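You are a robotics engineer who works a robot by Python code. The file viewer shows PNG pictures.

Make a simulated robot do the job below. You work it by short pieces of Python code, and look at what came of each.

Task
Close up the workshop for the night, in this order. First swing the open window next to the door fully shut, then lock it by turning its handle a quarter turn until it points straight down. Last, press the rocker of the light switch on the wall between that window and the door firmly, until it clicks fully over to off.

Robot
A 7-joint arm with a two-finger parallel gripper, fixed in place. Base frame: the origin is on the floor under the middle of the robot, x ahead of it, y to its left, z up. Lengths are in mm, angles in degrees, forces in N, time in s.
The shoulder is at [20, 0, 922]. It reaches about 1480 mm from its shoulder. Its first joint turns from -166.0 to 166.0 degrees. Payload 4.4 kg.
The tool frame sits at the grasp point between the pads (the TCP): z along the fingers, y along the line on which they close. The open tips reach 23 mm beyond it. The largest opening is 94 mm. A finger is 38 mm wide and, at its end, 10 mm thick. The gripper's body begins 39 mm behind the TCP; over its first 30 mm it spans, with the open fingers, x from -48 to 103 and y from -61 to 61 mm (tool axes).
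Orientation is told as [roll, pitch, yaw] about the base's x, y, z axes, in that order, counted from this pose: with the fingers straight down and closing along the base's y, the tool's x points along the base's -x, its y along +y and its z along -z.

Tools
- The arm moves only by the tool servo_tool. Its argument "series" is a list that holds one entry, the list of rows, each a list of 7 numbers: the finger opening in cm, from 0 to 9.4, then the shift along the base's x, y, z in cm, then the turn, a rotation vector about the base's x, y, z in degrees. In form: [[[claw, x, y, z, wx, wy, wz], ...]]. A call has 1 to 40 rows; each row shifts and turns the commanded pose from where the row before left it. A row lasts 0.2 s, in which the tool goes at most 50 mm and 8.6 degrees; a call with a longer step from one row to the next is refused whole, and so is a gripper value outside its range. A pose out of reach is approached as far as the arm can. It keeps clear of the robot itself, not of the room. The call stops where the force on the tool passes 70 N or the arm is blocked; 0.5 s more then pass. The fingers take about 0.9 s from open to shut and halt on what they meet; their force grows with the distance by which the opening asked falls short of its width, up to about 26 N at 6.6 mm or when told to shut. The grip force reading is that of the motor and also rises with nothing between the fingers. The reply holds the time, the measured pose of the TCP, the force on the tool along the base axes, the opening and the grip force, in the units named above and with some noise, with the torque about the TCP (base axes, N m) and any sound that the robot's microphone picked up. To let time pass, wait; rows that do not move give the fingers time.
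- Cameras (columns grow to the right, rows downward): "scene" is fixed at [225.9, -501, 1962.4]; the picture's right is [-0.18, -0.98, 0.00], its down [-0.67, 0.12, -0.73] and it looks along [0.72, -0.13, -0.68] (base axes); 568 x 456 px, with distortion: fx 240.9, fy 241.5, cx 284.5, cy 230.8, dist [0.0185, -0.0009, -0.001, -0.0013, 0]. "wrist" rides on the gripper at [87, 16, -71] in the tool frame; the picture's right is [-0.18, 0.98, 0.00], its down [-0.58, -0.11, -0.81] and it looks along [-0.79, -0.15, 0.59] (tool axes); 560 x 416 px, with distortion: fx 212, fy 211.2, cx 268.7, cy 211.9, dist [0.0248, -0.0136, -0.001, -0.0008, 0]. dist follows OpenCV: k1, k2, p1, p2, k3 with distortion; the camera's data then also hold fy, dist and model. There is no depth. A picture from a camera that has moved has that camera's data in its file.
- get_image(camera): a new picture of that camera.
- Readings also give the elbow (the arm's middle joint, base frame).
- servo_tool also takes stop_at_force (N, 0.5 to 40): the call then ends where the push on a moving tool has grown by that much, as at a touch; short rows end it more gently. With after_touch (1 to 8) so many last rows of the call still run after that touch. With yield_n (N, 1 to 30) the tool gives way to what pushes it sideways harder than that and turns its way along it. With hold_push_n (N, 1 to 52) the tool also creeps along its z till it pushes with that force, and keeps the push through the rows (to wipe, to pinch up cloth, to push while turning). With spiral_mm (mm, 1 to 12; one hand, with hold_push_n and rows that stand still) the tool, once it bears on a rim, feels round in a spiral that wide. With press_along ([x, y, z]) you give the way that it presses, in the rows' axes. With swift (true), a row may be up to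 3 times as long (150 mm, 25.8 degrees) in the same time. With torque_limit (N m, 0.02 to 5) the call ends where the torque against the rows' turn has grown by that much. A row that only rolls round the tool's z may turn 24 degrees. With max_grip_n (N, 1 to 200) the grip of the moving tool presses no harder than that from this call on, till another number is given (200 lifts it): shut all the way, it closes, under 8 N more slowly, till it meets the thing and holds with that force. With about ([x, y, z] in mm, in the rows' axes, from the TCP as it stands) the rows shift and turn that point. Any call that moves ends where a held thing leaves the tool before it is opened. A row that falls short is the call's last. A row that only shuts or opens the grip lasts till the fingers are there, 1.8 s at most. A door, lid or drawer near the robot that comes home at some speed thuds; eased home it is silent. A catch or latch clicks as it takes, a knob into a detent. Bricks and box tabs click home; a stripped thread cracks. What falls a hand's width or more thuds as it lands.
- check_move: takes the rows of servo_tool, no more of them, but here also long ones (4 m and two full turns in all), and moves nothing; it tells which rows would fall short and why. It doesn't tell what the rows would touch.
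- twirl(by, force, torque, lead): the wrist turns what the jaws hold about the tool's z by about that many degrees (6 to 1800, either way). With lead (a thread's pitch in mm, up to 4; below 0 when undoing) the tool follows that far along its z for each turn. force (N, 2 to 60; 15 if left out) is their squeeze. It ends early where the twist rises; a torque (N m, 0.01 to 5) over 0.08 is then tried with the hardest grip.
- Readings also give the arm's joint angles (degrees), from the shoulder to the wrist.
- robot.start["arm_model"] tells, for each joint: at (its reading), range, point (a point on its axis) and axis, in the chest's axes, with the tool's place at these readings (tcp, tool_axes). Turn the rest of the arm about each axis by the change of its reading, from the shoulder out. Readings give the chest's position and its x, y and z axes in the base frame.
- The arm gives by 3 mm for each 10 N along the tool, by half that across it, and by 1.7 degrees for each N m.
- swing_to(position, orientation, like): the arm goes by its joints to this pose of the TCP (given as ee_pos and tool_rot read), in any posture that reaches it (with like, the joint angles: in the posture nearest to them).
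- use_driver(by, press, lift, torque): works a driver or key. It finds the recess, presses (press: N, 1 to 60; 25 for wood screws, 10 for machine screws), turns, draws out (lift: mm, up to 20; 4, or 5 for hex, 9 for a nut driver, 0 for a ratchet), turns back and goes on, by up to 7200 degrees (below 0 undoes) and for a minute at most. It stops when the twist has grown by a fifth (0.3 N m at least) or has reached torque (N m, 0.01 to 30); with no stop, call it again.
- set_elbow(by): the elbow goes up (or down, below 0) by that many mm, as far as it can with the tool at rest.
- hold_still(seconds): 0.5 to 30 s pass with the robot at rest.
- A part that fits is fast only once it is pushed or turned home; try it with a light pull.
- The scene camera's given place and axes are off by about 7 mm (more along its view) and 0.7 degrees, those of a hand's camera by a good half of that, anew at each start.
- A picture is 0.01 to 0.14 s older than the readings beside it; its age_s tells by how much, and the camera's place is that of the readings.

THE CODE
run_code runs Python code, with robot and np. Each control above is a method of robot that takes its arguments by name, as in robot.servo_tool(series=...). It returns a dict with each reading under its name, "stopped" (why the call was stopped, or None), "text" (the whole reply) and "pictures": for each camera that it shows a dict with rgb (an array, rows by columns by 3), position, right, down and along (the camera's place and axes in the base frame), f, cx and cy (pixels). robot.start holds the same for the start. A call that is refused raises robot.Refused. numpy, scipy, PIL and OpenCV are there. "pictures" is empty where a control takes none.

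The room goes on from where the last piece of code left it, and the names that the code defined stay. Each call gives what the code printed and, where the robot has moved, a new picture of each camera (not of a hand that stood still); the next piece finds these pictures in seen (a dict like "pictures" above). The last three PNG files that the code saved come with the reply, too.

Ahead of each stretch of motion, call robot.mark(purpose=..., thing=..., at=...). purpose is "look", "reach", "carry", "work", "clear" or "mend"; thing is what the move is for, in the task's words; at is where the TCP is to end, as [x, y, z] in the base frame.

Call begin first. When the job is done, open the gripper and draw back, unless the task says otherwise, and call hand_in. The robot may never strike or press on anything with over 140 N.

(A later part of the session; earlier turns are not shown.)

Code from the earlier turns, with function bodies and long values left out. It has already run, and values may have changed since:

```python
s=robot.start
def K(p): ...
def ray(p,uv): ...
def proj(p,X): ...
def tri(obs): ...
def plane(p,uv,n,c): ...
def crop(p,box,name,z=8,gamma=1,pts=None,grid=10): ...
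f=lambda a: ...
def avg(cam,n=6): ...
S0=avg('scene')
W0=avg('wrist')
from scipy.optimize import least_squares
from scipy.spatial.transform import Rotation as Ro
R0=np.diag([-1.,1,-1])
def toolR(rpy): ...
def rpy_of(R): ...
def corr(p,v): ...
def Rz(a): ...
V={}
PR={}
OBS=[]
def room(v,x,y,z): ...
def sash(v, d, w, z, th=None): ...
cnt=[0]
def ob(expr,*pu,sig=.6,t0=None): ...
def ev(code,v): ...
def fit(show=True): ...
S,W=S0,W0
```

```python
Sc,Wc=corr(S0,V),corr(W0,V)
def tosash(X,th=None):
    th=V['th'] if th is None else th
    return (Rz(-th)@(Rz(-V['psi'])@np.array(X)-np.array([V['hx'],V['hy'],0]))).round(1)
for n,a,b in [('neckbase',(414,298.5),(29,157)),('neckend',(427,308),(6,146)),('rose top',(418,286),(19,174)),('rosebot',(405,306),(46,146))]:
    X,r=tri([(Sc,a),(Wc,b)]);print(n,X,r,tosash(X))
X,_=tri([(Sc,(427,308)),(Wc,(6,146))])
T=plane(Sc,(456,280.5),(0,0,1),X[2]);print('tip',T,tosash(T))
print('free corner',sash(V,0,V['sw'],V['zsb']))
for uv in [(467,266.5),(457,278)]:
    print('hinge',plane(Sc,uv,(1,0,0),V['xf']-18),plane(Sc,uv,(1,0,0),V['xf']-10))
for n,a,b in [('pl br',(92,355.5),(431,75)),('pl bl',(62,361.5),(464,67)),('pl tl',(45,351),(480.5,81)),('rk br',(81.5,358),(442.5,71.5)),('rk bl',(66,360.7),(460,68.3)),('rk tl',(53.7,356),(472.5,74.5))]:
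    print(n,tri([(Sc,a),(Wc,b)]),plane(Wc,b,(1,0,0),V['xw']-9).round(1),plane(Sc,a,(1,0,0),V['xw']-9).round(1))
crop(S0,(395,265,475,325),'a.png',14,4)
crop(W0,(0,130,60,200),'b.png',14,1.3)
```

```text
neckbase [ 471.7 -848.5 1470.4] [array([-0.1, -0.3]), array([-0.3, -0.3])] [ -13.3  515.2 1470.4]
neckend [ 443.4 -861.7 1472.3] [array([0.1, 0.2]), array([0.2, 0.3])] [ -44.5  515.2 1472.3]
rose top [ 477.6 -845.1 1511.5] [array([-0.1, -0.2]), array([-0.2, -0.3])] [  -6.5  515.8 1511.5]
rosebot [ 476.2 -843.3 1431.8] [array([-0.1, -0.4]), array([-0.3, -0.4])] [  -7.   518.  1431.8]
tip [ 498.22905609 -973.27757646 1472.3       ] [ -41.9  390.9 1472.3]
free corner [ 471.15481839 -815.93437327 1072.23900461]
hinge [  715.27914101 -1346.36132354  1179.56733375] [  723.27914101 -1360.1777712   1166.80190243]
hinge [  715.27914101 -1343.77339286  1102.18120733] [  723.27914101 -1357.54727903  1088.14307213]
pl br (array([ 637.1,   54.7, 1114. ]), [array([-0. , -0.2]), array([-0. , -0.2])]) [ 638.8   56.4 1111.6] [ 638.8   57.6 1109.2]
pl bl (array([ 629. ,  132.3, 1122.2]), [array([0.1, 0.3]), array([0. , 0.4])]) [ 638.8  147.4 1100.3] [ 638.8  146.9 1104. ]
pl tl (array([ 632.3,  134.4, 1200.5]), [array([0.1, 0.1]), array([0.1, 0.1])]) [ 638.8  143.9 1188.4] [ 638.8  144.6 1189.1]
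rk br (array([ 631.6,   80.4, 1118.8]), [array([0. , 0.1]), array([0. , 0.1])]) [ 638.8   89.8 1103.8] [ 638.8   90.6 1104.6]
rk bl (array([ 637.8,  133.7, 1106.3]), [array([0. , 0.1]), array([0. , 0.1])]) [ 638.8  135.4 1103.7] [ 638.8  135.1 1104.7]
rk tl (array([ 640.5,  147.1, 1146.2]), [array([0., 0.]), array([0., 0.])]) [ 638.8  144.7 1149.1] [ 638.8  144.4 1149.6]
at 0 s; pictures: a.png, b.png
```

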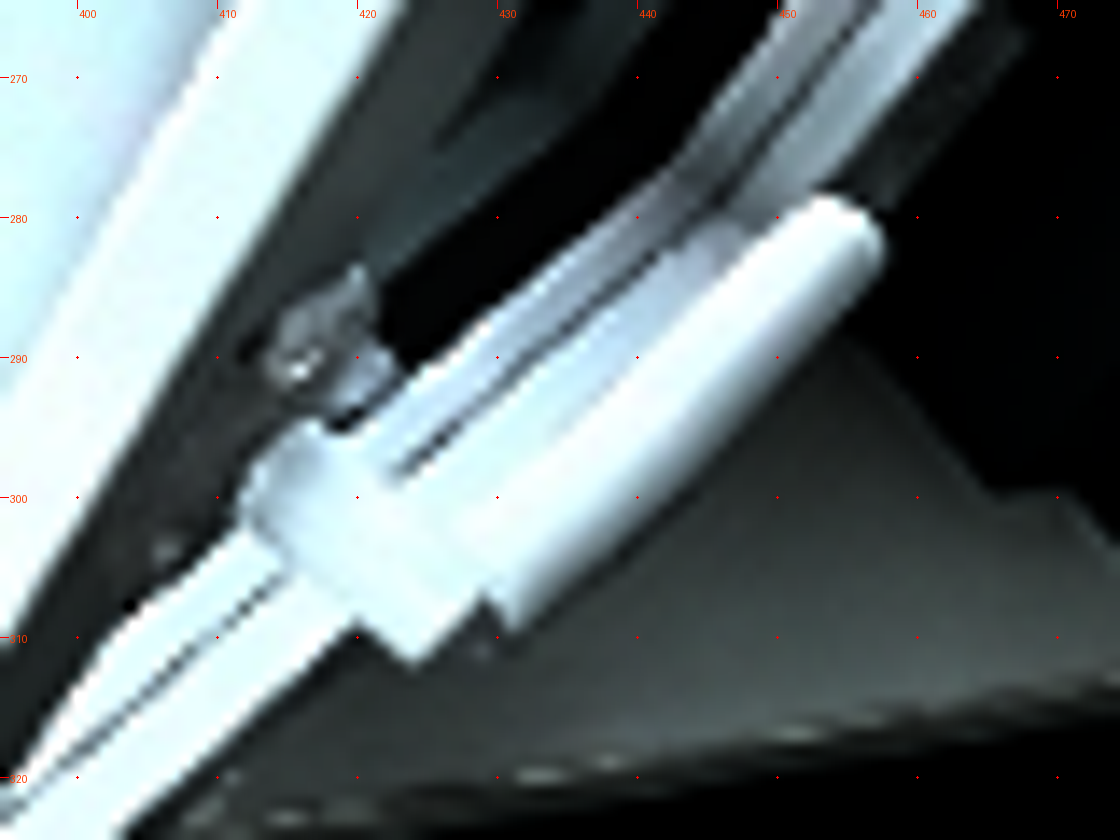

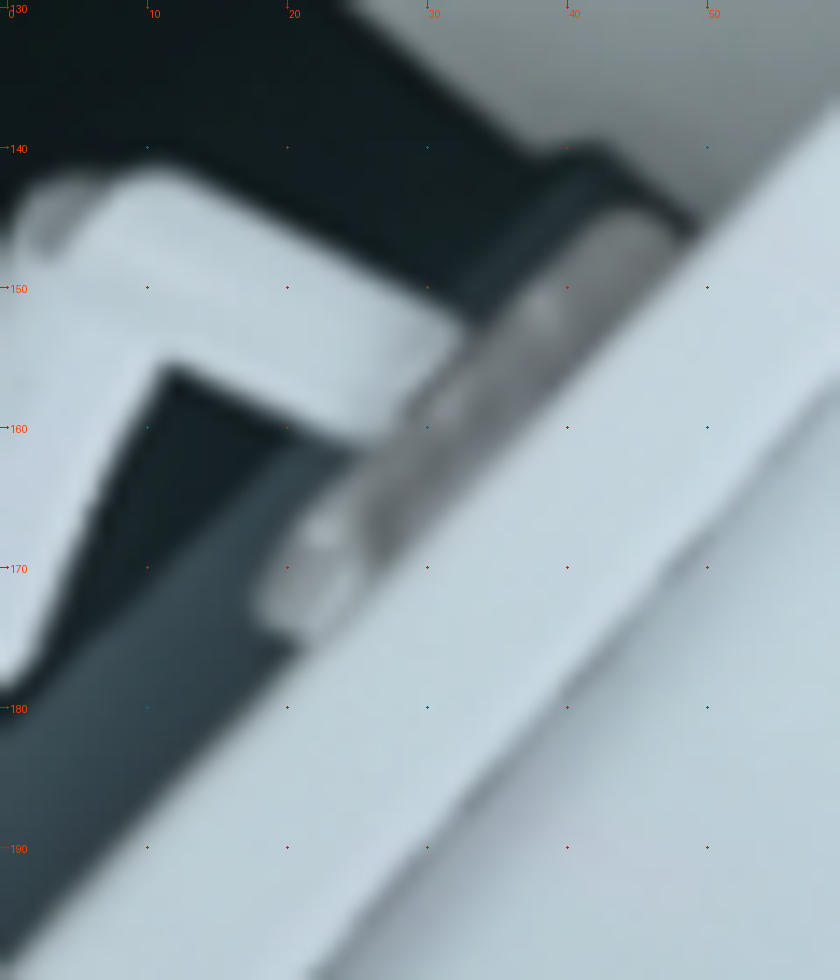

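```python
AM=s['arm_model'];CH=np.array([0,0,922.])
def fk(q):
    T=np.eye(4);pts=[]
    for i in range(7):
        p=np.array(AM['point'][i]);a=np.array(AM['axis'][i]);a=a/np.linalg.norm(a)
        pts.append(T[:3,:3]@p+T[:3,3]+CH)
        R=Ro.from_rotvec(a*np.radians(q[i]-AM['at'][i])).as_matrix()
        M=np.eye(4);M[:3,:3]=R;M[:3,3]=p-R@p;T=T@M
    return T[:3,:3]@np.array(AM['tcp'])+T[:3,3]+CH, T[:3,:3]@np.array(AM['tool_axes']).T, np.array(pts)
rng=np.array(AM['range'])
def ik(P,R,q0):
    def r(q):
        p,Rr,_=fk(q)
        return np.r_[p-P,Ro.from_matrix(Rr@R.T).as_rotvec()*500,(q-q0)*0.05]
    o=least_squares(r,np.clip(q0,rng[:,0]+.01,rng[:,1]-.01),bounds=(rng[:,0],rng[:,1]))
    return o.x,np.linalg.norm(o.fun[:6])
def Rx(a): return Ro.from_euler('x',a,degrees=True).as_matrix()
RA=np.array([[0,-1,0],[0,0,-1],[1,0,0]],float).T   # x toward hinge
RB=np.array([[0,1,0],[0,0,1],[1,0,0]],float).T
print(np.linalg.det(RA),np.linalg.det(RB))
from scipy.spatial.transform import Slerp
def rinterp(Ra,Rb,t): return (Ro.from_rotvec(Ro.from_matrix(Rb@Ra.T).as_rotvec()*t).as_matrix())@Ra
P0=np.array(s['ee_pos']);Rs=toolR(s['tool_rot'])
for nm,Rg in [('A',RA),('B',RB)]:
    q=np.array(AM['at']);print(nm)
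    way=[(P0,Rs),(np.array([368,-963,1472.]),Rz(25)@Rg),(np.array([468,-916,1472.]),Rz(25)@Rg),(np.array([670,-852,1472.]),Rg),(np.array([670,-792,1412.]),Rx(90)@Rg),(np.array([540,-792,1412.]),Rx(90)@Rg),(np.array([520,112,1150.]),Rx(90)@Rg),(np.array([610,112,1150.]),Rx(90)@Rg)]
    for (a,Ra),(b,Rb) in zip(way,way[1:]):
        em=0
        for t in np.linspace(.1,1,10):
            q,e=ik(a+(b-a)*t,rinterp(Ra,Rb,t),q);em=max(e,em)
            if abs(t-.5)<.01: print('    mid',q.round(0))
        print(b,q.round(0),round(em,1),'elbow',fk(q)[2][3].round(0))
```

```text
1.0 1.0
A
    mid [  71.    6.   -9.   87.   45.   73. -123.]
[ 368. -963. 1472.] [  80.   20.   45.   18.   92.  105. -172.] 0.1 elbow [  99. -436. 1340.]
    mid [  77.   18.   48.   16.   92.  102. -172.]
[ 468. -916. 1472.] [  74.   16.   51.   16.   91.   99. -172.] 0.0 elbow [ 137. -404. 1338.]
    mid [  68.    9.   59.   14.   89.   80. -172.]
[ 670. -852. 1472.] [  61.    5.   62.   16.   86.   61. -172.] 0.0 elbow [ 196. -316. 1345.]
    mid [  60.    1.   59.   29.   89.   60. -134.]
[ 670. -792. 1412.] [ 59.  -1.  56.  40.  93.  59. -96.] 0.0 elbow [ 172. -255. 1415.]
    mid [ 63.  -6.  58.  43.  93.  63. -96.]
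[ 540. -792. 1412.] [ 67.  -9.  60.  46.  93.  67. -97.] 0.0 elbow [ 114. -218. 1433.]
    mid [  46.  -57.   75.   89.  106.   48. -113.]
[ 520.  112. 1150.] [  -4.  -84.   85.  105.  164.   15. -165.] 97.3 elbow [-261.  -18. 1294.]
    mid [  -4.  -84.   93.   97.  164.   14. -164.]
[ 610.  112. 1150.] [  -4.  -80.   95.   91.  164.   14. -164.] 96.8 elbow [-180.  -14. 1293.]
B
    mid [ 71.  16.  -9.  73.  46. 114. -30.]
[ 368. -963. 1472.] [ 80.  38.  -5.  60.  89. 105.  -2.] 0.0 elbow [  96. -422. 1449.]
    mid [ 77.  36.  -5.  62.  89. 102.  -3.]
[ 468. -916. 1472.] [74. 35. -5. 64. 89. 99. -4.] 0.0 elbow [ 133. -390. 1467.]
    mid [68. 31. -4. 69. 91. 80. -6.]
[ 670. -852. 1472.] [61. 28. -3. 72. 94. 61. -8.] 0.0 elbow [ 190. -305. 1504.]
    mid [60. 26. -3. 78. 96. 61. 32.]
[ 670. -792. 1412.] [59. 24. -2. 83. 99. 60. 73.] 0.0 elbow [ 178. -264. 1527.]
    mid [63. 21. -2. 87. 98. 64. 72.]
[ 540. -792. 1412.] [67. 18. -1. 90. 97. 68. 71.] 0.0 elbow [ 121. -232. 1551.]
    mid [ 46. -13.   6. 131. 119.  55.  46.]
[ 520.  112. 1150.] [ -4. -84.  85. 105. 164.  15.  15.] 97.4 elbow [-261.  -18. 1294.]
    mid [ -4. -84.  93.  97. 164.  14.  16.]
[ 610.  112. 1150.] [ -4. -80.  95.  91. 164.  14.  16.] 96.8 elbow [-180.  -14. 1293.]
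at 0 s; pictures: none, as the robot has not moved
```

```python
def rows_from(poses,P,R,claw):
    rows=[];cl=claw if hasattr(claw,'__len__') else [claw]*len(poses)
    for (p,r),c in zip(poses,cl):
        rows.append([float(c)]+list(map(float,(p-P)/10))+list(map(float,np.degrees(Ro.from_matrix(r@R.T).as_rotvec()))));P,R=p,r
    return rows
def ease(t,a=.25):
    v=1/(1-a)
    return v*t*t/(2*a) if t<a else (1-v*(1-t)**2/(2*a) if t>1-a else v*(t-a/2))
def bez(C,t):
    C=[np.array(c,float) for c in C]
    while len(C)>1: C=[a+(b-a)*t for a,b in zip(C,C[1:])]
    return C[0]
def stats(rows):
    a=np.array(rows);print(len(rows),'rows max step',np.linalg.norm(a[:,1:4],axis=1).max().round(2),np.linalg.norm(a[:,4:],axis=1).max().round(2))
P1=sash(V,-160,495,1476);R1=Rz(V['th'])@RB
print(P1)
q0=np.array(AM['at']);q1,e=ik(P1,R1,np.array([80,38,-5,60,89,105,-2.]));print(q1,e)
N=24;poses=[];q=q0
for i in range(1,N+1):
    t=ease(i/N)
    R=fk(q0+(q1-q0)*t)[1];R=Ro.from_matrix(R).as_matrix()
    if i==N:R=R1
    p=bez([P0,(335,-640,1560),P1],t);poses.append((p,R))
    q,e=ik(p,R,q)
    if i%3==0:print(p.round(0),q.round(0),round(e,1),tosash(p))
rows=rows_from(poses,P0,Rs,np.linspace(9.4,7,N));stats(rows)
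for r_ in rows: r_[0]=7.0
print(robot.check_move(series=[rows])['text'])
```

```text
[ 347.22699546 -928.79529571 1476.        ]
[ 80.55941936  33.20375789  -4.27440766  65.65418365  88.73239019
 105.48241614  -4.74596107] 0.004772473827505144
[ 379. -391. 1708.] [ 49.   1. -13.  80.   4. 113. -45.] 0.0 [  96.   968.9 1707.6]
[ 369. -459. 1669.] [ 57.   3. -12.  81.  14. 113. -44.] 0.0 [  57.7  911.3 1669.4]
[ 358. -551. 1622.] [ 65.   8. -10.  80.  28. 113. -41.] 0.0 [   8.9  832.6 1622.2]
[ 350. -644. 1579.] [ 72.  13.  -8.  78.  42. 114. -34.] 0.0 [ -37.3  751.7 1579.2]
[ 346. -738. 1541.] [ 76.  20.  -7.  75.  57. 113. -25.] 0.0 [ -80.8  668.4 1540.5]
[ 345. -833. 1506.] [ 79.  27.  -6.  71.  73. 110. -15.] 0.0 [-121.7  582.8 1506.1]
[ 346. -905. 1483.] [ 80.  32.  -5.  67.  85. 107.  -7.] 0.0 [-150.7  517.2 1483.1]
[ 347. -929. 1476.] [ 81.  33.  -5.  66.  89. 105.  -5.] 0.0 [-160.  495. 1476.]
24 rows max step 3.48 6.29
every row is in reach
at 0 s; pictures: scene, wrist
```

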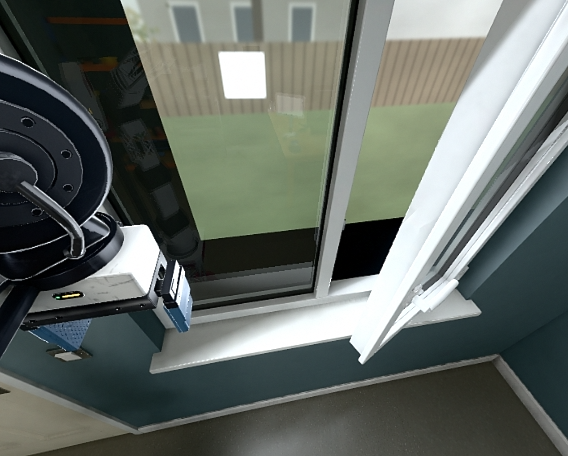

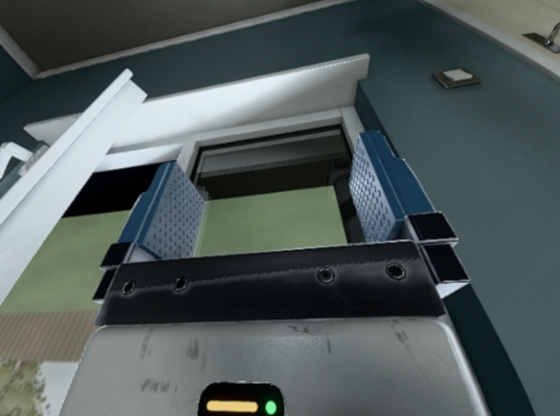

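```python
robot.mark(purpose='reach',thing='window handle',at=[float(x) for x in P1])
r=robot.servo_tool(series=[rows]);print(r['text'])
PC,RC=poses[-1]
S1=avg('scene',3);W1=avg('wrist',3);S1['cam']='s';W1['cam']='w'
crop(W1,(0,0,560,416),'a.png',3,1,grid=20)
crop(S1,(340,260,540,456),'b.png',6,1.3)
```

```text
t: 5.2
ee_pos: [346.5, -929.3, 1476.3]
tool_rot: [90.0, 0.0, -65.0]
wrist_force: [-0.3, -0.2, 0.1]
ft_torque: [-0.04, -0.01, 0.0]
finger_gap: 69.9
grasp_force: 0.1
joint angles: [80.5, 32.2, -2.0, 64.3, 88.8, 105.6, -4.6]
elbow: [85.9, -388.0, 1480.4]
joints allow a turn about the tool's z of: [170.0, -160.0]
chest position: [-0.5, -0.6, 922.0]
chest axes: [[1.0, 0.0, 0.0], [0.0, 1.0, 0.0], [0.0, 0.0, 1.0]]
at 5 s; pictures: scene, wrist, a.png, b.png
```

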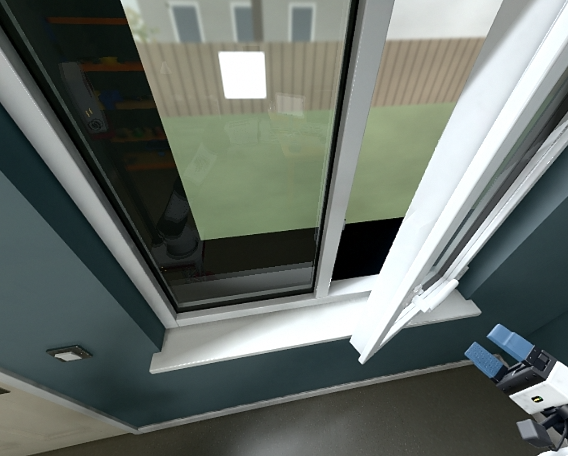

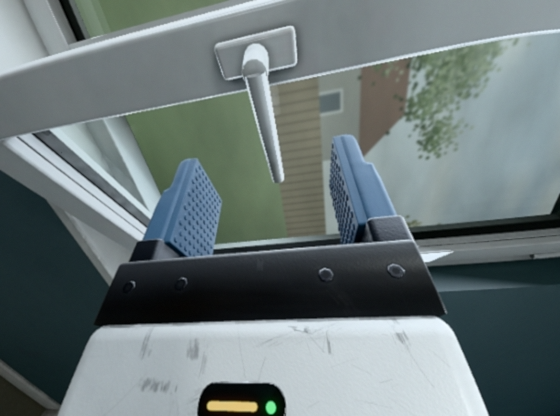

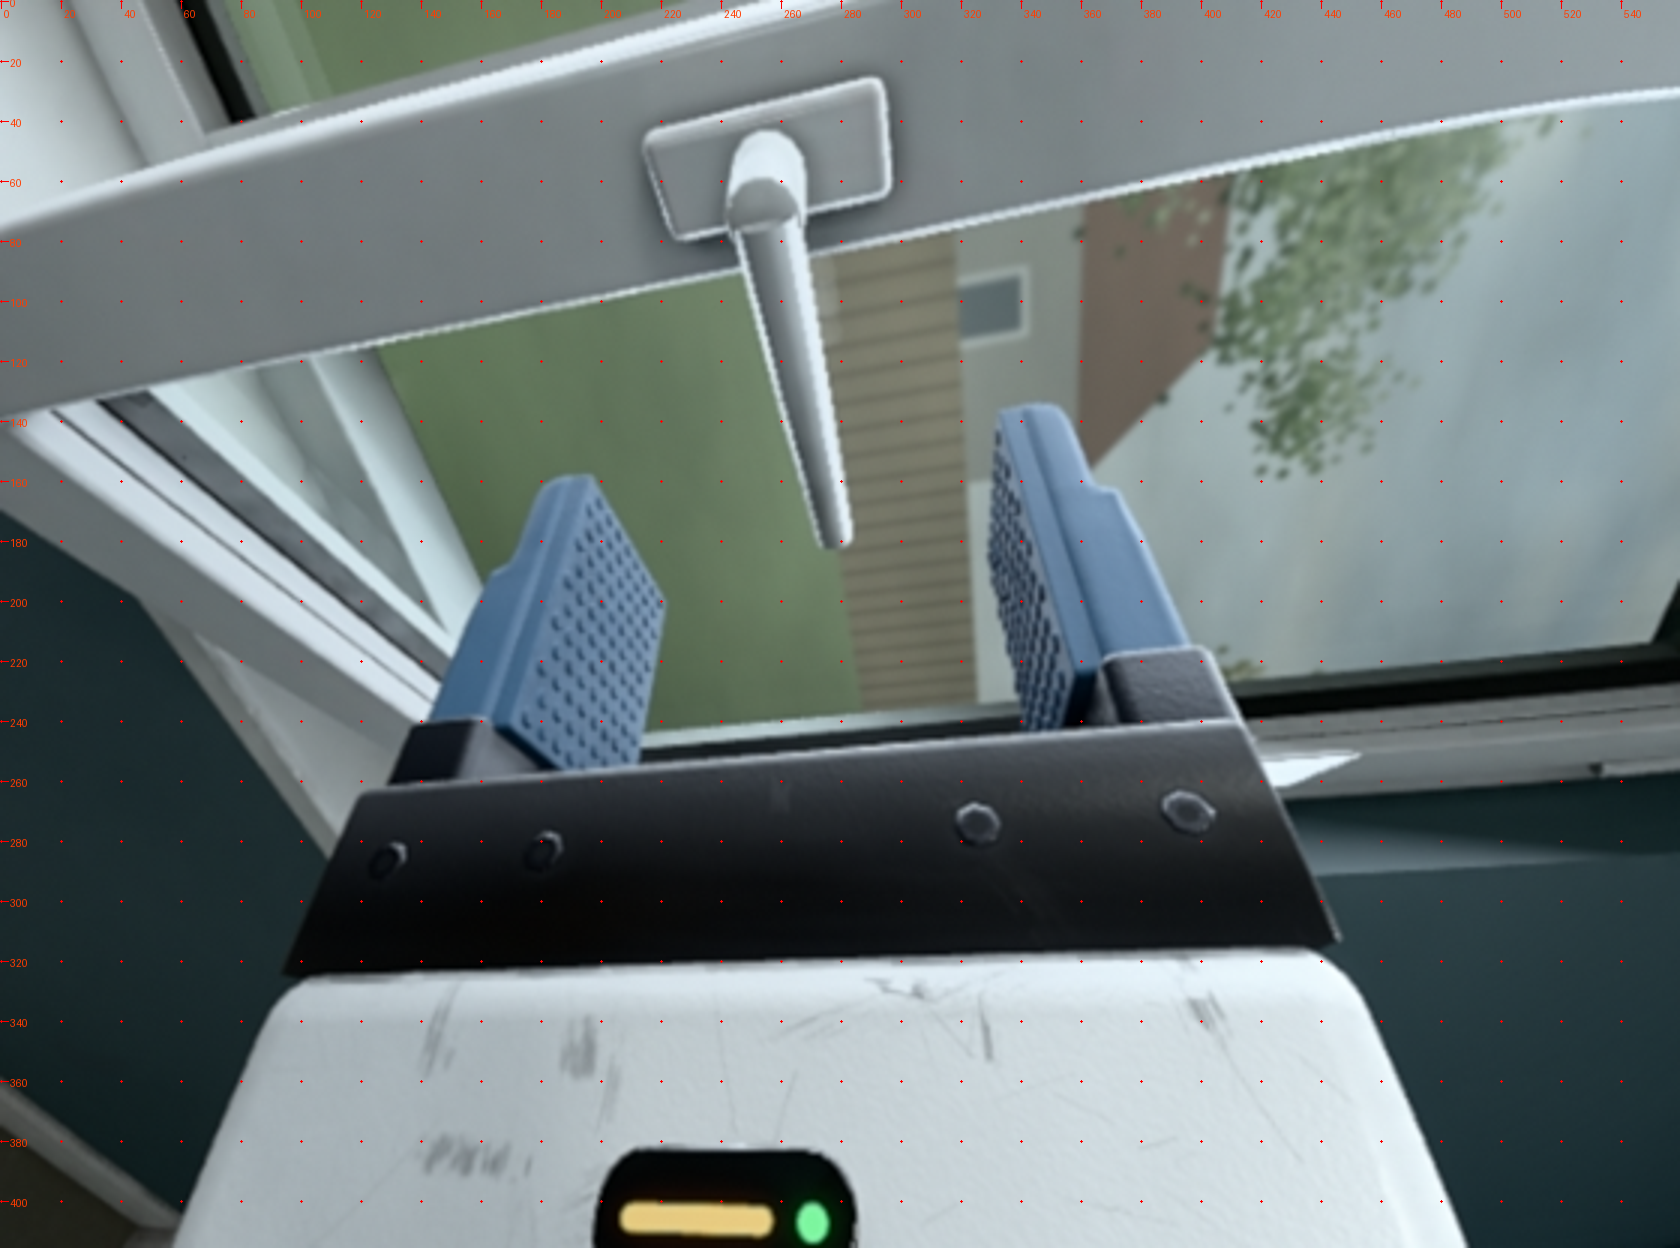

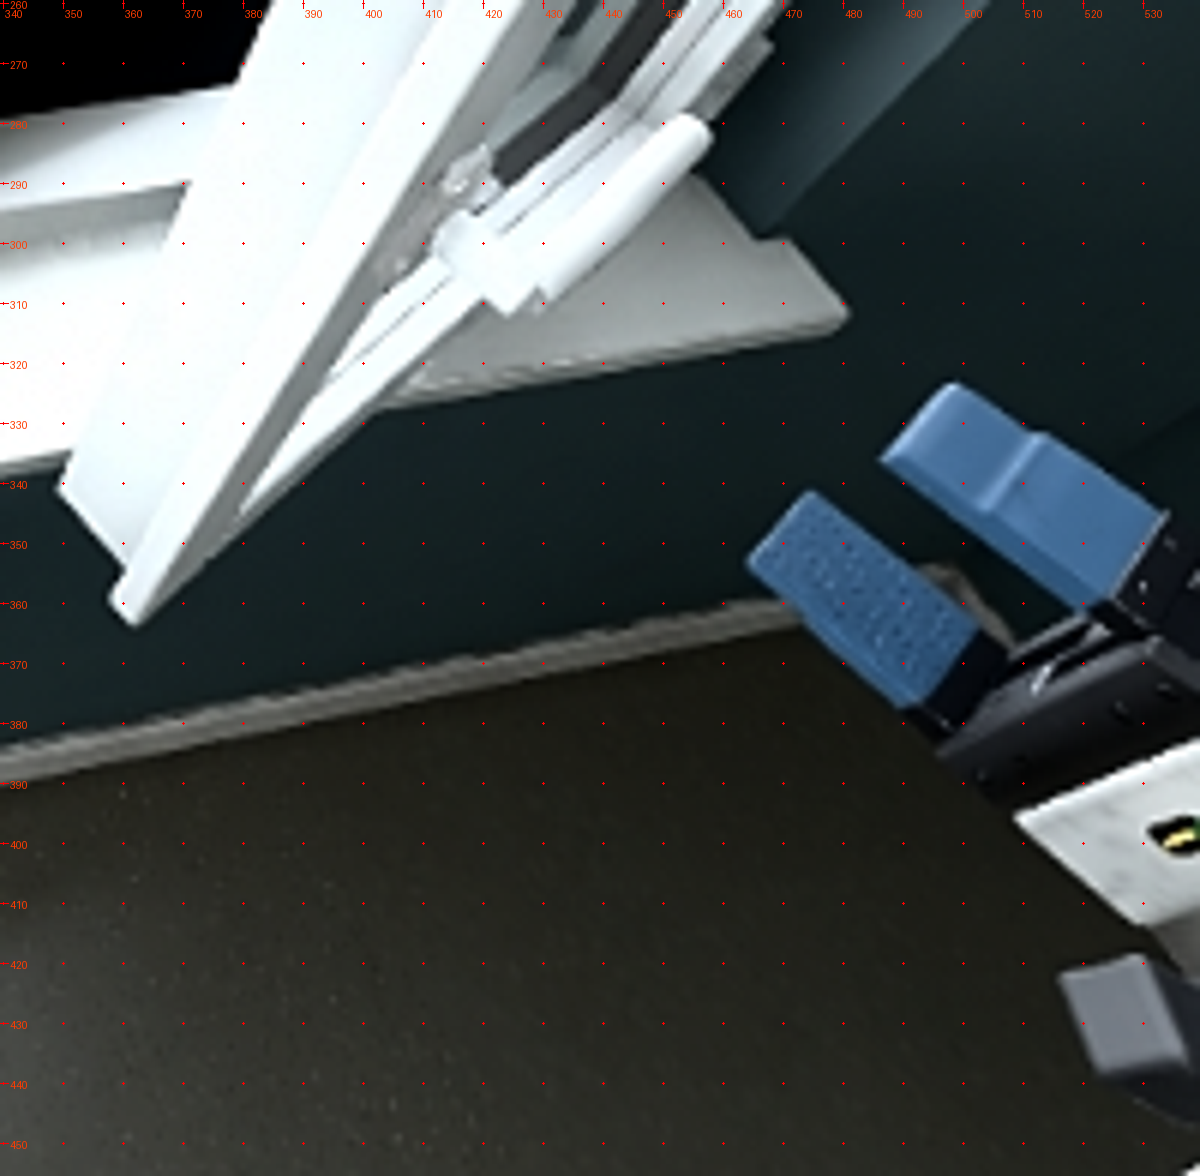

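```python
crop(W1,(200,10,320,195),'a.png',7,1)
crop(W1,(0,110,150,300),'b.png',7,.7)
crop(W1,(400,200,560,310),'c.png',8,.7)
Wc1=corr(W1,V)
print(proj(Wc1,[sash(V,-44.5,515,1472),sash(V,-42,391,1472),room(V,V['xs'],V['ysr'],V['zs'])]))
```

```text
[[258.86099996  72.29681249]
 [280.88078154 180.03310405]
 [149.73818016 326.7355371 ]]
at 5 s; pictures: a.png, b.png, c.png
```

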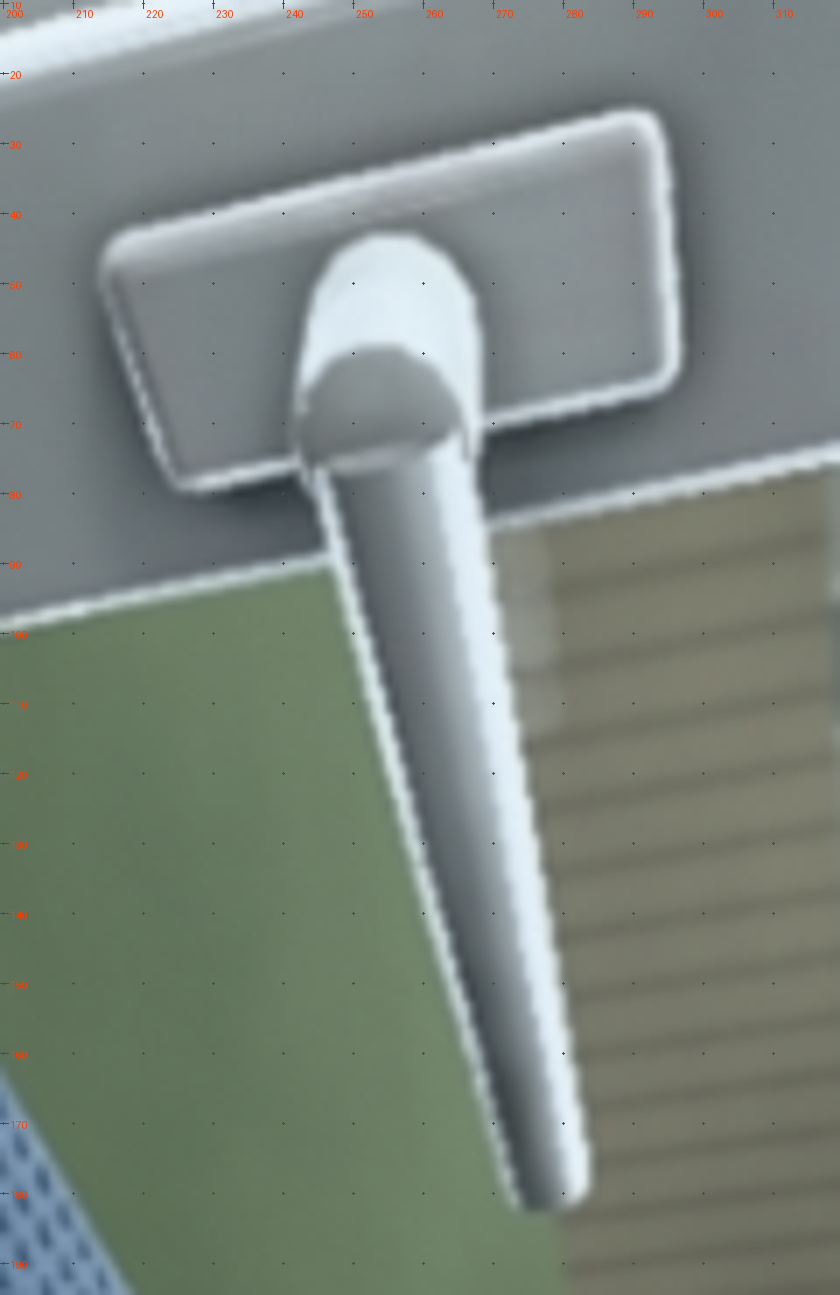

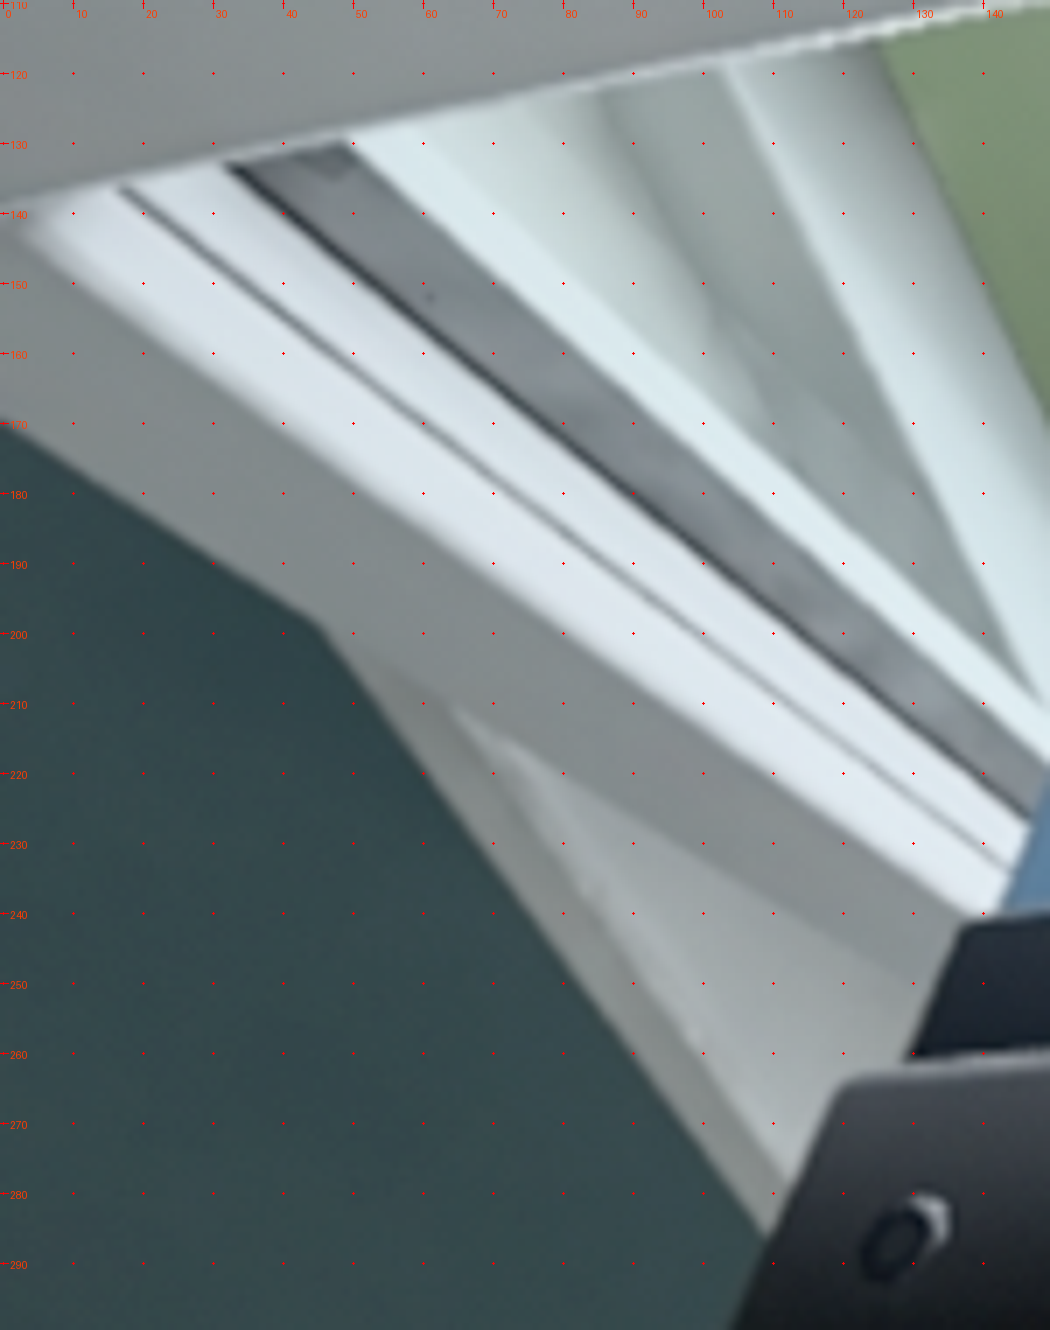

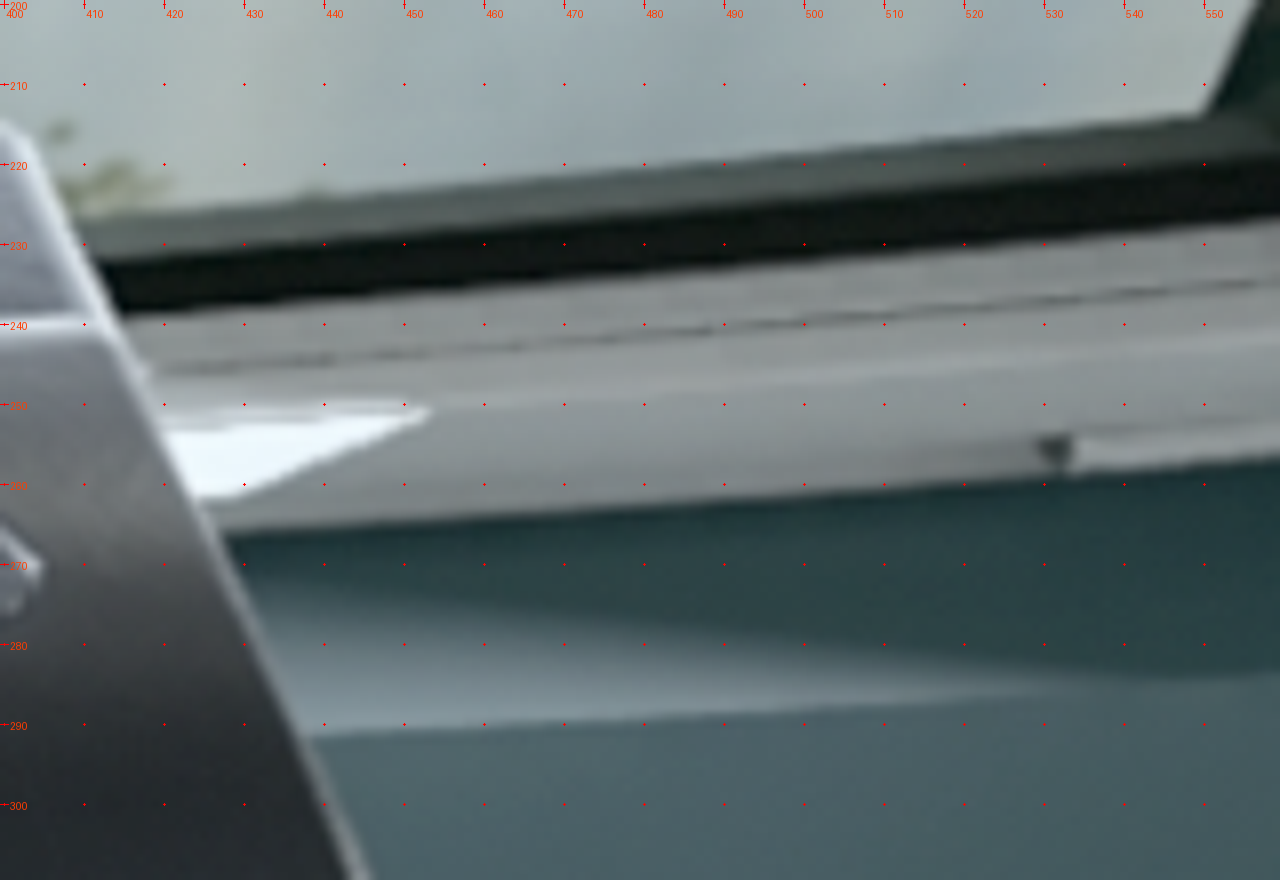

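```python
V.update(nd=45,rd=12,ld=43,pw=545,pz=1470,tw=420,fw=17,fz=23,kx=715,ky=-1345)
PR['hy']=(-1340,1);V['hy']=-1340;V['hx']=715;V['sw']=578;V['sw2']=558
ob('sash(-nd,pw,pz)',(W1,(254,70.5)),sig=.6)
ob('sash(-nd,pw,pz)',(S0,(427.5,308)),(W0,(6,147)),sig=1.5)
ob('sash(-rd,pw,pz)',(W1,(255.5,54)),(W0,(29,157)),(S0,(415,298.5)),sig=1)
ob('sash(-ld,tw,pz)',(W1,(278,180)),(S0,(455,281)),sig=.8)
ob('sash(0,sw,T)',(W1,(0,77)),(W1,(200,21)),t0=1400,sig=1.5)
ob('sash(0,T,zsb)',(W1,(0,169.5)),(W1,(44,198.5)),(W1,(128,249)),t0=300)
ob('room(xs,T,zs)',(W1,(65,211)),(W1,(100,258)),t0=-1100,sig=1)
ob('room(xw,yr,T)',(W1,(440,291.3)),(W1,(530,285.5)),t0=2000)
ob('room(xf,yr,T)',(W1,(430,266.5)),(W1,(520,260.5)),t0=2000)
ob('room(kx,ky,T)',(W1,(545,255.5)),t0=2200)
ob('room(kx,ky,T)',(S0,(461.5,272)),t0=1150)
TP1=np.array(r['ee_pos']);TR1=toolR(r['tool_rot'])
def ev(code,v): return eval(code,{'np':np,'room':lambda *a:room(v,*a),'sash':lambda *a:sash(v,*a),'tool1':lambda *a:TP1+TR1@np.array(a)},v)
ob('tool1(fw,-35,fz)',(S1,(464,353)),(W1,(196,158)),sig=1)
ob('tool1(-fw,-35,fz)',(S1,(474.5,341)),(W1,(221.5,200)),sig=1)
ob('tool1(fw,35,fz)',(S1,(486,336.3)),(W1,(333,136.5)),sig=1)
fit()
print(sash(V,-V['ld'],V['pw'],V['pz']),sash(V,-V['ld'],V['tw'],V['pz']))
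```

```text
srx=-0.0±0.1, stx=6.2±1.5, sry=-0.1±0.1, sty=2.0±1.6, srz=-0.3±0.1, stz=13.8±2.0, wrx=0.1±0.1, wtx=2.0±0.4, wry=-0.4±0.1, wty=-2.3±1.4, wrz=0.0±0.1, wtz=5.6±1.3, psi=-0.1±0.2, xs=593.5±2.9, xw=652.6±3.0, xf=737.5±3.6, xg=766.6±4.2, ysl=-99.6±3.1, yl=-127.5±2.8, zs=1028.6±4.2, ym1=-723.6±2.6, ym2=-775.3±2.7, zb=1079.0±4.8, ysr=-1391.4±5.9, yr=-1368.1±5.4, xk=634.2±3.5, yk=-2150.0±5.1, yk2=-2185.1±14.0, zk=74.6±15.1, hx=735.2±5.0, hy=-1340.0±1.0, th=26.4±0.3, sw=582.7±2.8, lip=19.7±1.3, zsb=1061.2±2.3, sw2=561.0±4.4, thk=77.0±0.8, zsb2=1068.6±6.3, face=-0.0±0.1, nd=44.5±1.4, rd=13.1±1.3, ld=44.7±1.8, pw=556.7±2.7, pz=1468.3±0.5, tw=434.2±3.6, fw=18.1±0.5, fz=23.4±1.5, kx=721.4±7.2, ky=-1342.7±9.0
  resid sash(0,t25,zsb) w [  0.  169.5] [  0.4 -56.9]
  resid tool1(fw,-35,fz) s [464. 353.] [ 2.1 -1.5]
rms 7.255725203243462
[ 446.38360893 -861.82976422 1468.3281571 ] [ 500.57975226 -971.739141   1468.3281571 ]
at 5 s; pictures: none, as the robot has not moved
```

```python
V['t25']=480
fit()
print(sash(V,-V['ld'],V['pw'],V['pz']),sash(V,-V['ld'],V['tw'],V['pz']))
Wc1=corr(W1,V)
for uv in [(0,169.5),(44,198.5),(128,249)]: print(tosash(plane(Wc1,uv,(0,0,1),V['zsb'])))
# lever width, neck width, stile inner edge
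n=Rz(V['th']+V['psi'])@np.array([1,0,0.])
def onsash(p,uv,d): return tosash(plane(p,uv,n,n@sash(V,d,0,0)))
for uv in [(246,86),(269,86),(258.3,130),(275.8,127),(271.5,178),(284,177),(241.5,71),(266.5,70)]: print(uv,onsash(Wc1,uv,-V['ld']))
print(onsash(Wc1,(240,90),0),onsash(Wc1,(290,79),0))
for a,b in [((17,136.5),(144,233.5)),((32,133.5),(146,226))]:
    d=plane(Wc1,a,(0,0,1),1130)-plane(Wc1,b,(0,0,1),1130);print(np.degrees(np.arctan2(-d[0],d[1])))
```

```text
srx=0.0±0.1, stx=5.4±1.5, sry=-0.1±0.1, sty=2.1±1.6, srz=-0.4±0.1, stz=12.2±2.0, wrx=0.1±0.1, wtx=2.1±0.4, wry=-0.4±0.1, wty=-1.1±1.3, wrz=-0.1±0.1, wtz=4.1±1.4, psi=-0.1±0.2, xs=593.0±2.9, xw=652.6±3.0, xf=737.8±3.6, xg=766.5±4.2, ysl=-99.4±3.1, yl=-127.1±2.8, zs=1027.4±4.2, ym1=-724.6±2.6, ym2=-776.2±2.6, zb=1078.9±4.8, ysr=-1395.4±5.8, yr=-1371.6±5.3, xk=634.0±3.4, yk=-2154.5±5.0, yk2=-2192.8±14.0, zk=71.3±15.1, hx=723.0±4.5, hy=-1340.0±1.0, th=25.3±0.3, sw=578.0±2.6, lip=19.0±1.2, zsb=1067.0±1.9, sw2=556.8±4.2, thk=77.3±0.9, zsb2=1069.7±6.2, face=-0.0±0.1, nd=45.0±1.4, rd=12.9±1.2, ld=42.6±1.8, pw=550.8±2.5, pz=1468.3±0.6, tw=427.0±3.3, fw=18.2±0.5, fz=22.3±1.5, kx=720.4±7.2, ky=-1344.3±9.0
  resid tool1(fw,-35,fz) s [464. 353.] [ 2.2 -1.1]
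rms 0.513240862104011
[ 448.00500899 -860.79179863 1468.33530588] [ 500.85078755 -972.70923729 1468.33530588]
[5.000e-01 4.791e+02 1.067e+03]
[-9.000e-01  4.134e+02  1.067e+03]
[9.000e-01 2.158e+02 1.067e+03]
(246, 86) [ -42.6  540.1 1458.8]
(269, 86) [ -42.6  536.6 1477.5]
(258.3, 130) [ -42.6  499.  1459.6]
(275.8, 127) [ -42.6  499.  1477. ]
(271.5, 178) [ -42.6  431.8 1460.6]
(284, 177) [ -42.6  430.7 1476. ]
(241.5, 71) [ -42.6  551.4 1458.3]
(266.5, 70) [ -42.6  548.4 1477.8]
[  -0.   520.4 1443.9] [  -0.   521.  1495.6]
25.257641987773013
25.316780242264656
at 5 s; pictures: none, as the robot has not moved
```

```python
TH=V['th']+V['psi']
G=sash(V,-44,V['pw']-70,V['pz']);RG=Rz(TH)@RB
N=10;poses=[(bez([PC,sash(V,-110,V['pw']-70,V['pz']),G],ease(i/N,.35)),rinterp(RC,RG,i/N)) for i in range(1,N+1)]
rows=rows_from(poses,PC,RC,[7,7,7,7,4.5,4.5,4.5,4.5,4.5,4.5]);stats(rows)
robot.mark(purpose='reach',thing='window handle',at=[float(x) for x in G])
r=robot.servo_tool(series=[rows]);print(r['text'])
PC,RC=poses[-1]
W2=avg('wrist',2);W2['cam']='w'
if r['stopped'] is None and np.linalg.norm(r['wrist_force'])<4:
    r=robot.servo_tool(series=[[[0,0,0,0,0,0,0]]]);print(r['text'])
W3=avg('wrist',2);W3['cam']='w';S3=avg('scene',2);S3['cam']='s'
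crop(W2,(100,0,460,280),'a.png',3,1,grid=20,pts=proj(corr(W2,V),[sash(V,-V['ld'],V['pw'],V['pz']),sash(V,-V['ld'],V['tw'],V['pz']),G]))
crop(S3,(380,240,520,380),'b.png',7,1.6)
```

```text
10 rows max step 2.02 0.03
t: 7.6
ee_pos: [475.9, -924.4, 1468.0]
tool_rot: [89.9, 0.0, -65.0]
wrist_force: [0.6, -0.3, 0.0]
ft_torque: [0.02, -0.01, 0.0]
finger_gap: 45.0
grasp_force: 0.0
joint angles: [73.5, 34.8, -1.8, 60.5, 89.5, 98.6, -3.5]
elbow: [134.9, -399.6, 1455.1]
joints allow a turn about the tool's z of: [170.0, -170.0]
chest position: [-0.5, -0.6, 922.0]
chest axes: [[1.0, 0.0, 0.0], [0.0, 1.0, 0.0], [0.0, 0.0, 1.0]]
t: 8.5
ee_pos: [475.8, -924.4, 1467.7]
tool_rot: [89.9, 0.0, -65.0]
wrist_force: [0.1, 0.0, -0.6]
mean force: [-0.3, -0.16, 0.02]
ft_torque: [0.05, -0.01, 0.4]
finger_gap: 16.8
grasp_force: 26.0
joint angles: [73.5, 34.8, -1.8, 60.6, 89.5, 98.6, -3.5]
elbow: [134.9, -399.6, 1455.1]
joints allow a turn about the tool's z of: [170.0, -170.0]
chest position: [-0.5, -0.6, 922.0]
chest axes: [[1.0, 0.0, 0.0], [0.0, 1.0, 0.0], [0.0, 0.0, 1.0]]
at 9 s; pictures: scene, wrist, a.png, b.png
```

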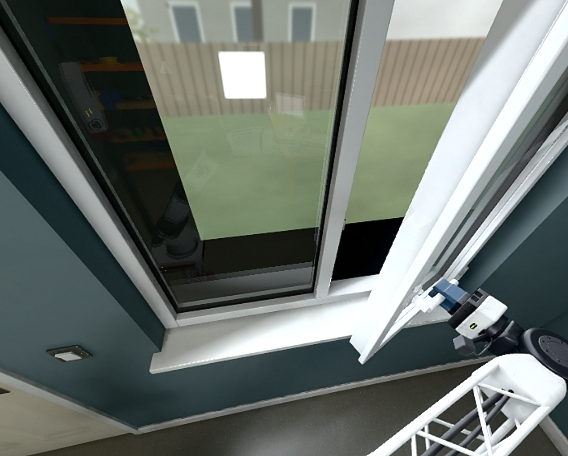

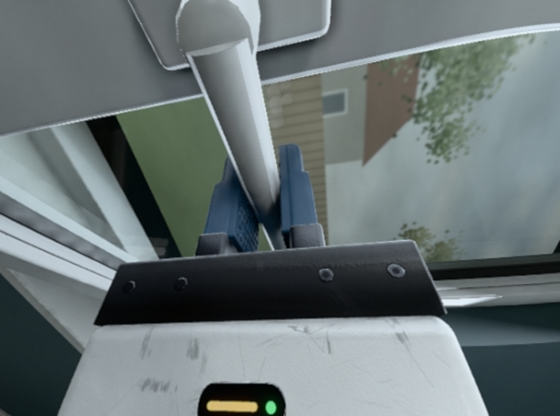

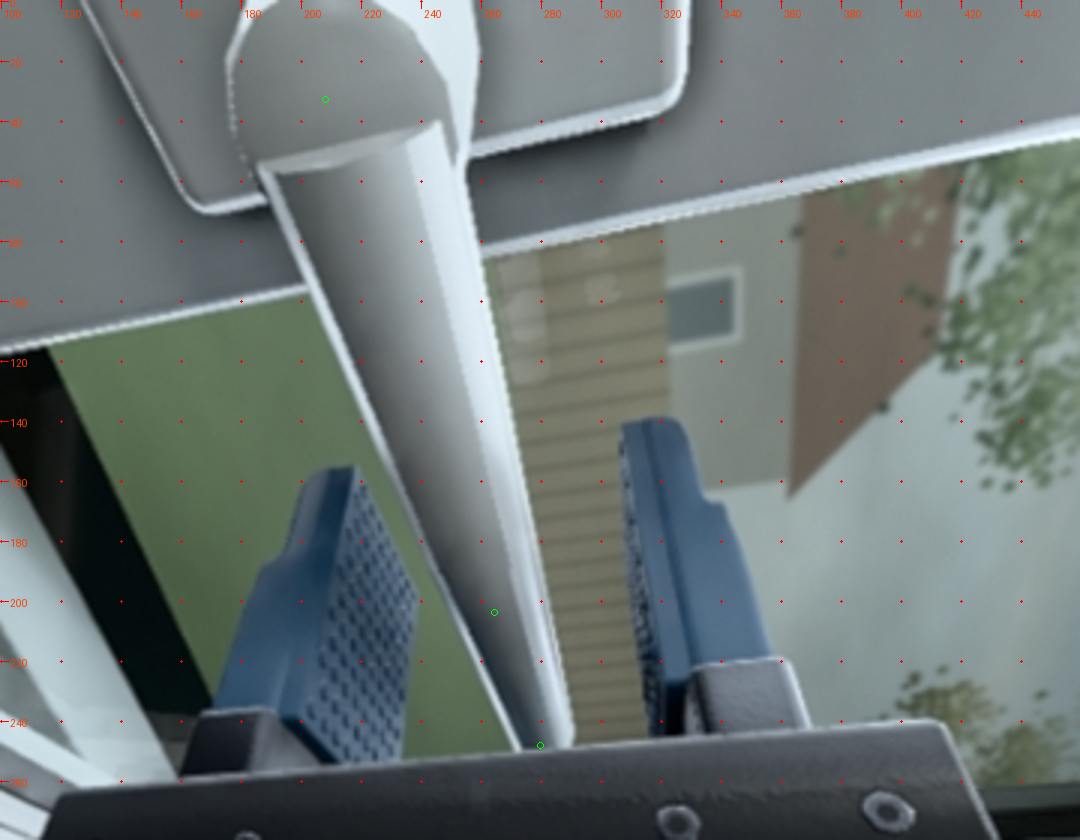

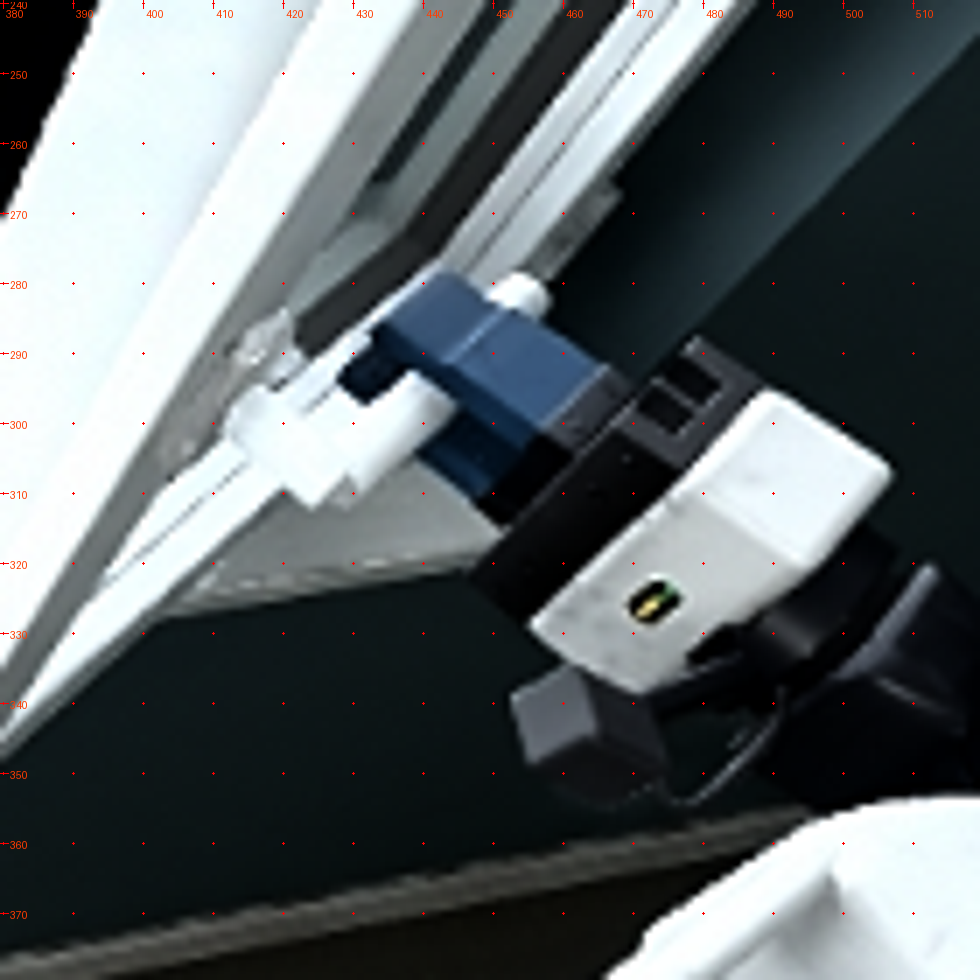

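```python
H=room(V,720,-1335,V['pz'])
def arc(a): return (H+Rz(-a)@(G-H),Rz(-a)@RG)
print(TH,H,arc(TH)[0])
A1=TH-2.0
N=18;poses=[arc(A1*ease(i/N,.3)) for i in range(1,N+1)]
rows=rows_from(poses,PC,RC,0);stats(rows)
robot.mark(purpose='work',thing='window (swing it shut)',at=[float(x) for x in arc(TH)[0]])
r=robot.servo_tool(series=[rows]);print(r['text'])
PC,RC=poses[-1];print(PC)
W4=avg('wrist',2);W4['cam']='w';S4=avg('scene',2);S4['cam']='s'
crop(S4,(290,150,500,340),'b.png',6,1.3)
```

```text
25.275996304348666 [  718.73863807 -1335.67951625  1468.33530588] [ 675.28909436 -860.65923987 1468.33530588]
18 rows max step 1.54 1.85
t: 12.4
ee_pos: [658.0, -865.1, 1468.3]
tool_rot: [90.0, 0.0, -88.3]
wrist_force: [0.7, -10.6, 1.8]
ft_torque: [-0.03, -0.03, 0.02]
finger_gap: 16.8
grasp_force: 26.0
joint angles: [62.0, 27.4, 1.0, 68.7, 93.5, 63.9, -7.9]
elbow: [186.7, -317.9, 1497.3]
joints allow a turn about the tool's z of: [180.0, -160.0]
chest position: [-0.5, -0.7, 922.0]
chest axes: [[1.0, 0.0, 0.0], [0.0, 1.0, 0.0001], [0.0, -0.0001, 1.0]]
[ 658.73759408 -862.4649766  1468.33530588]
at 12 s; pictures: scene, wrist, b.png
```

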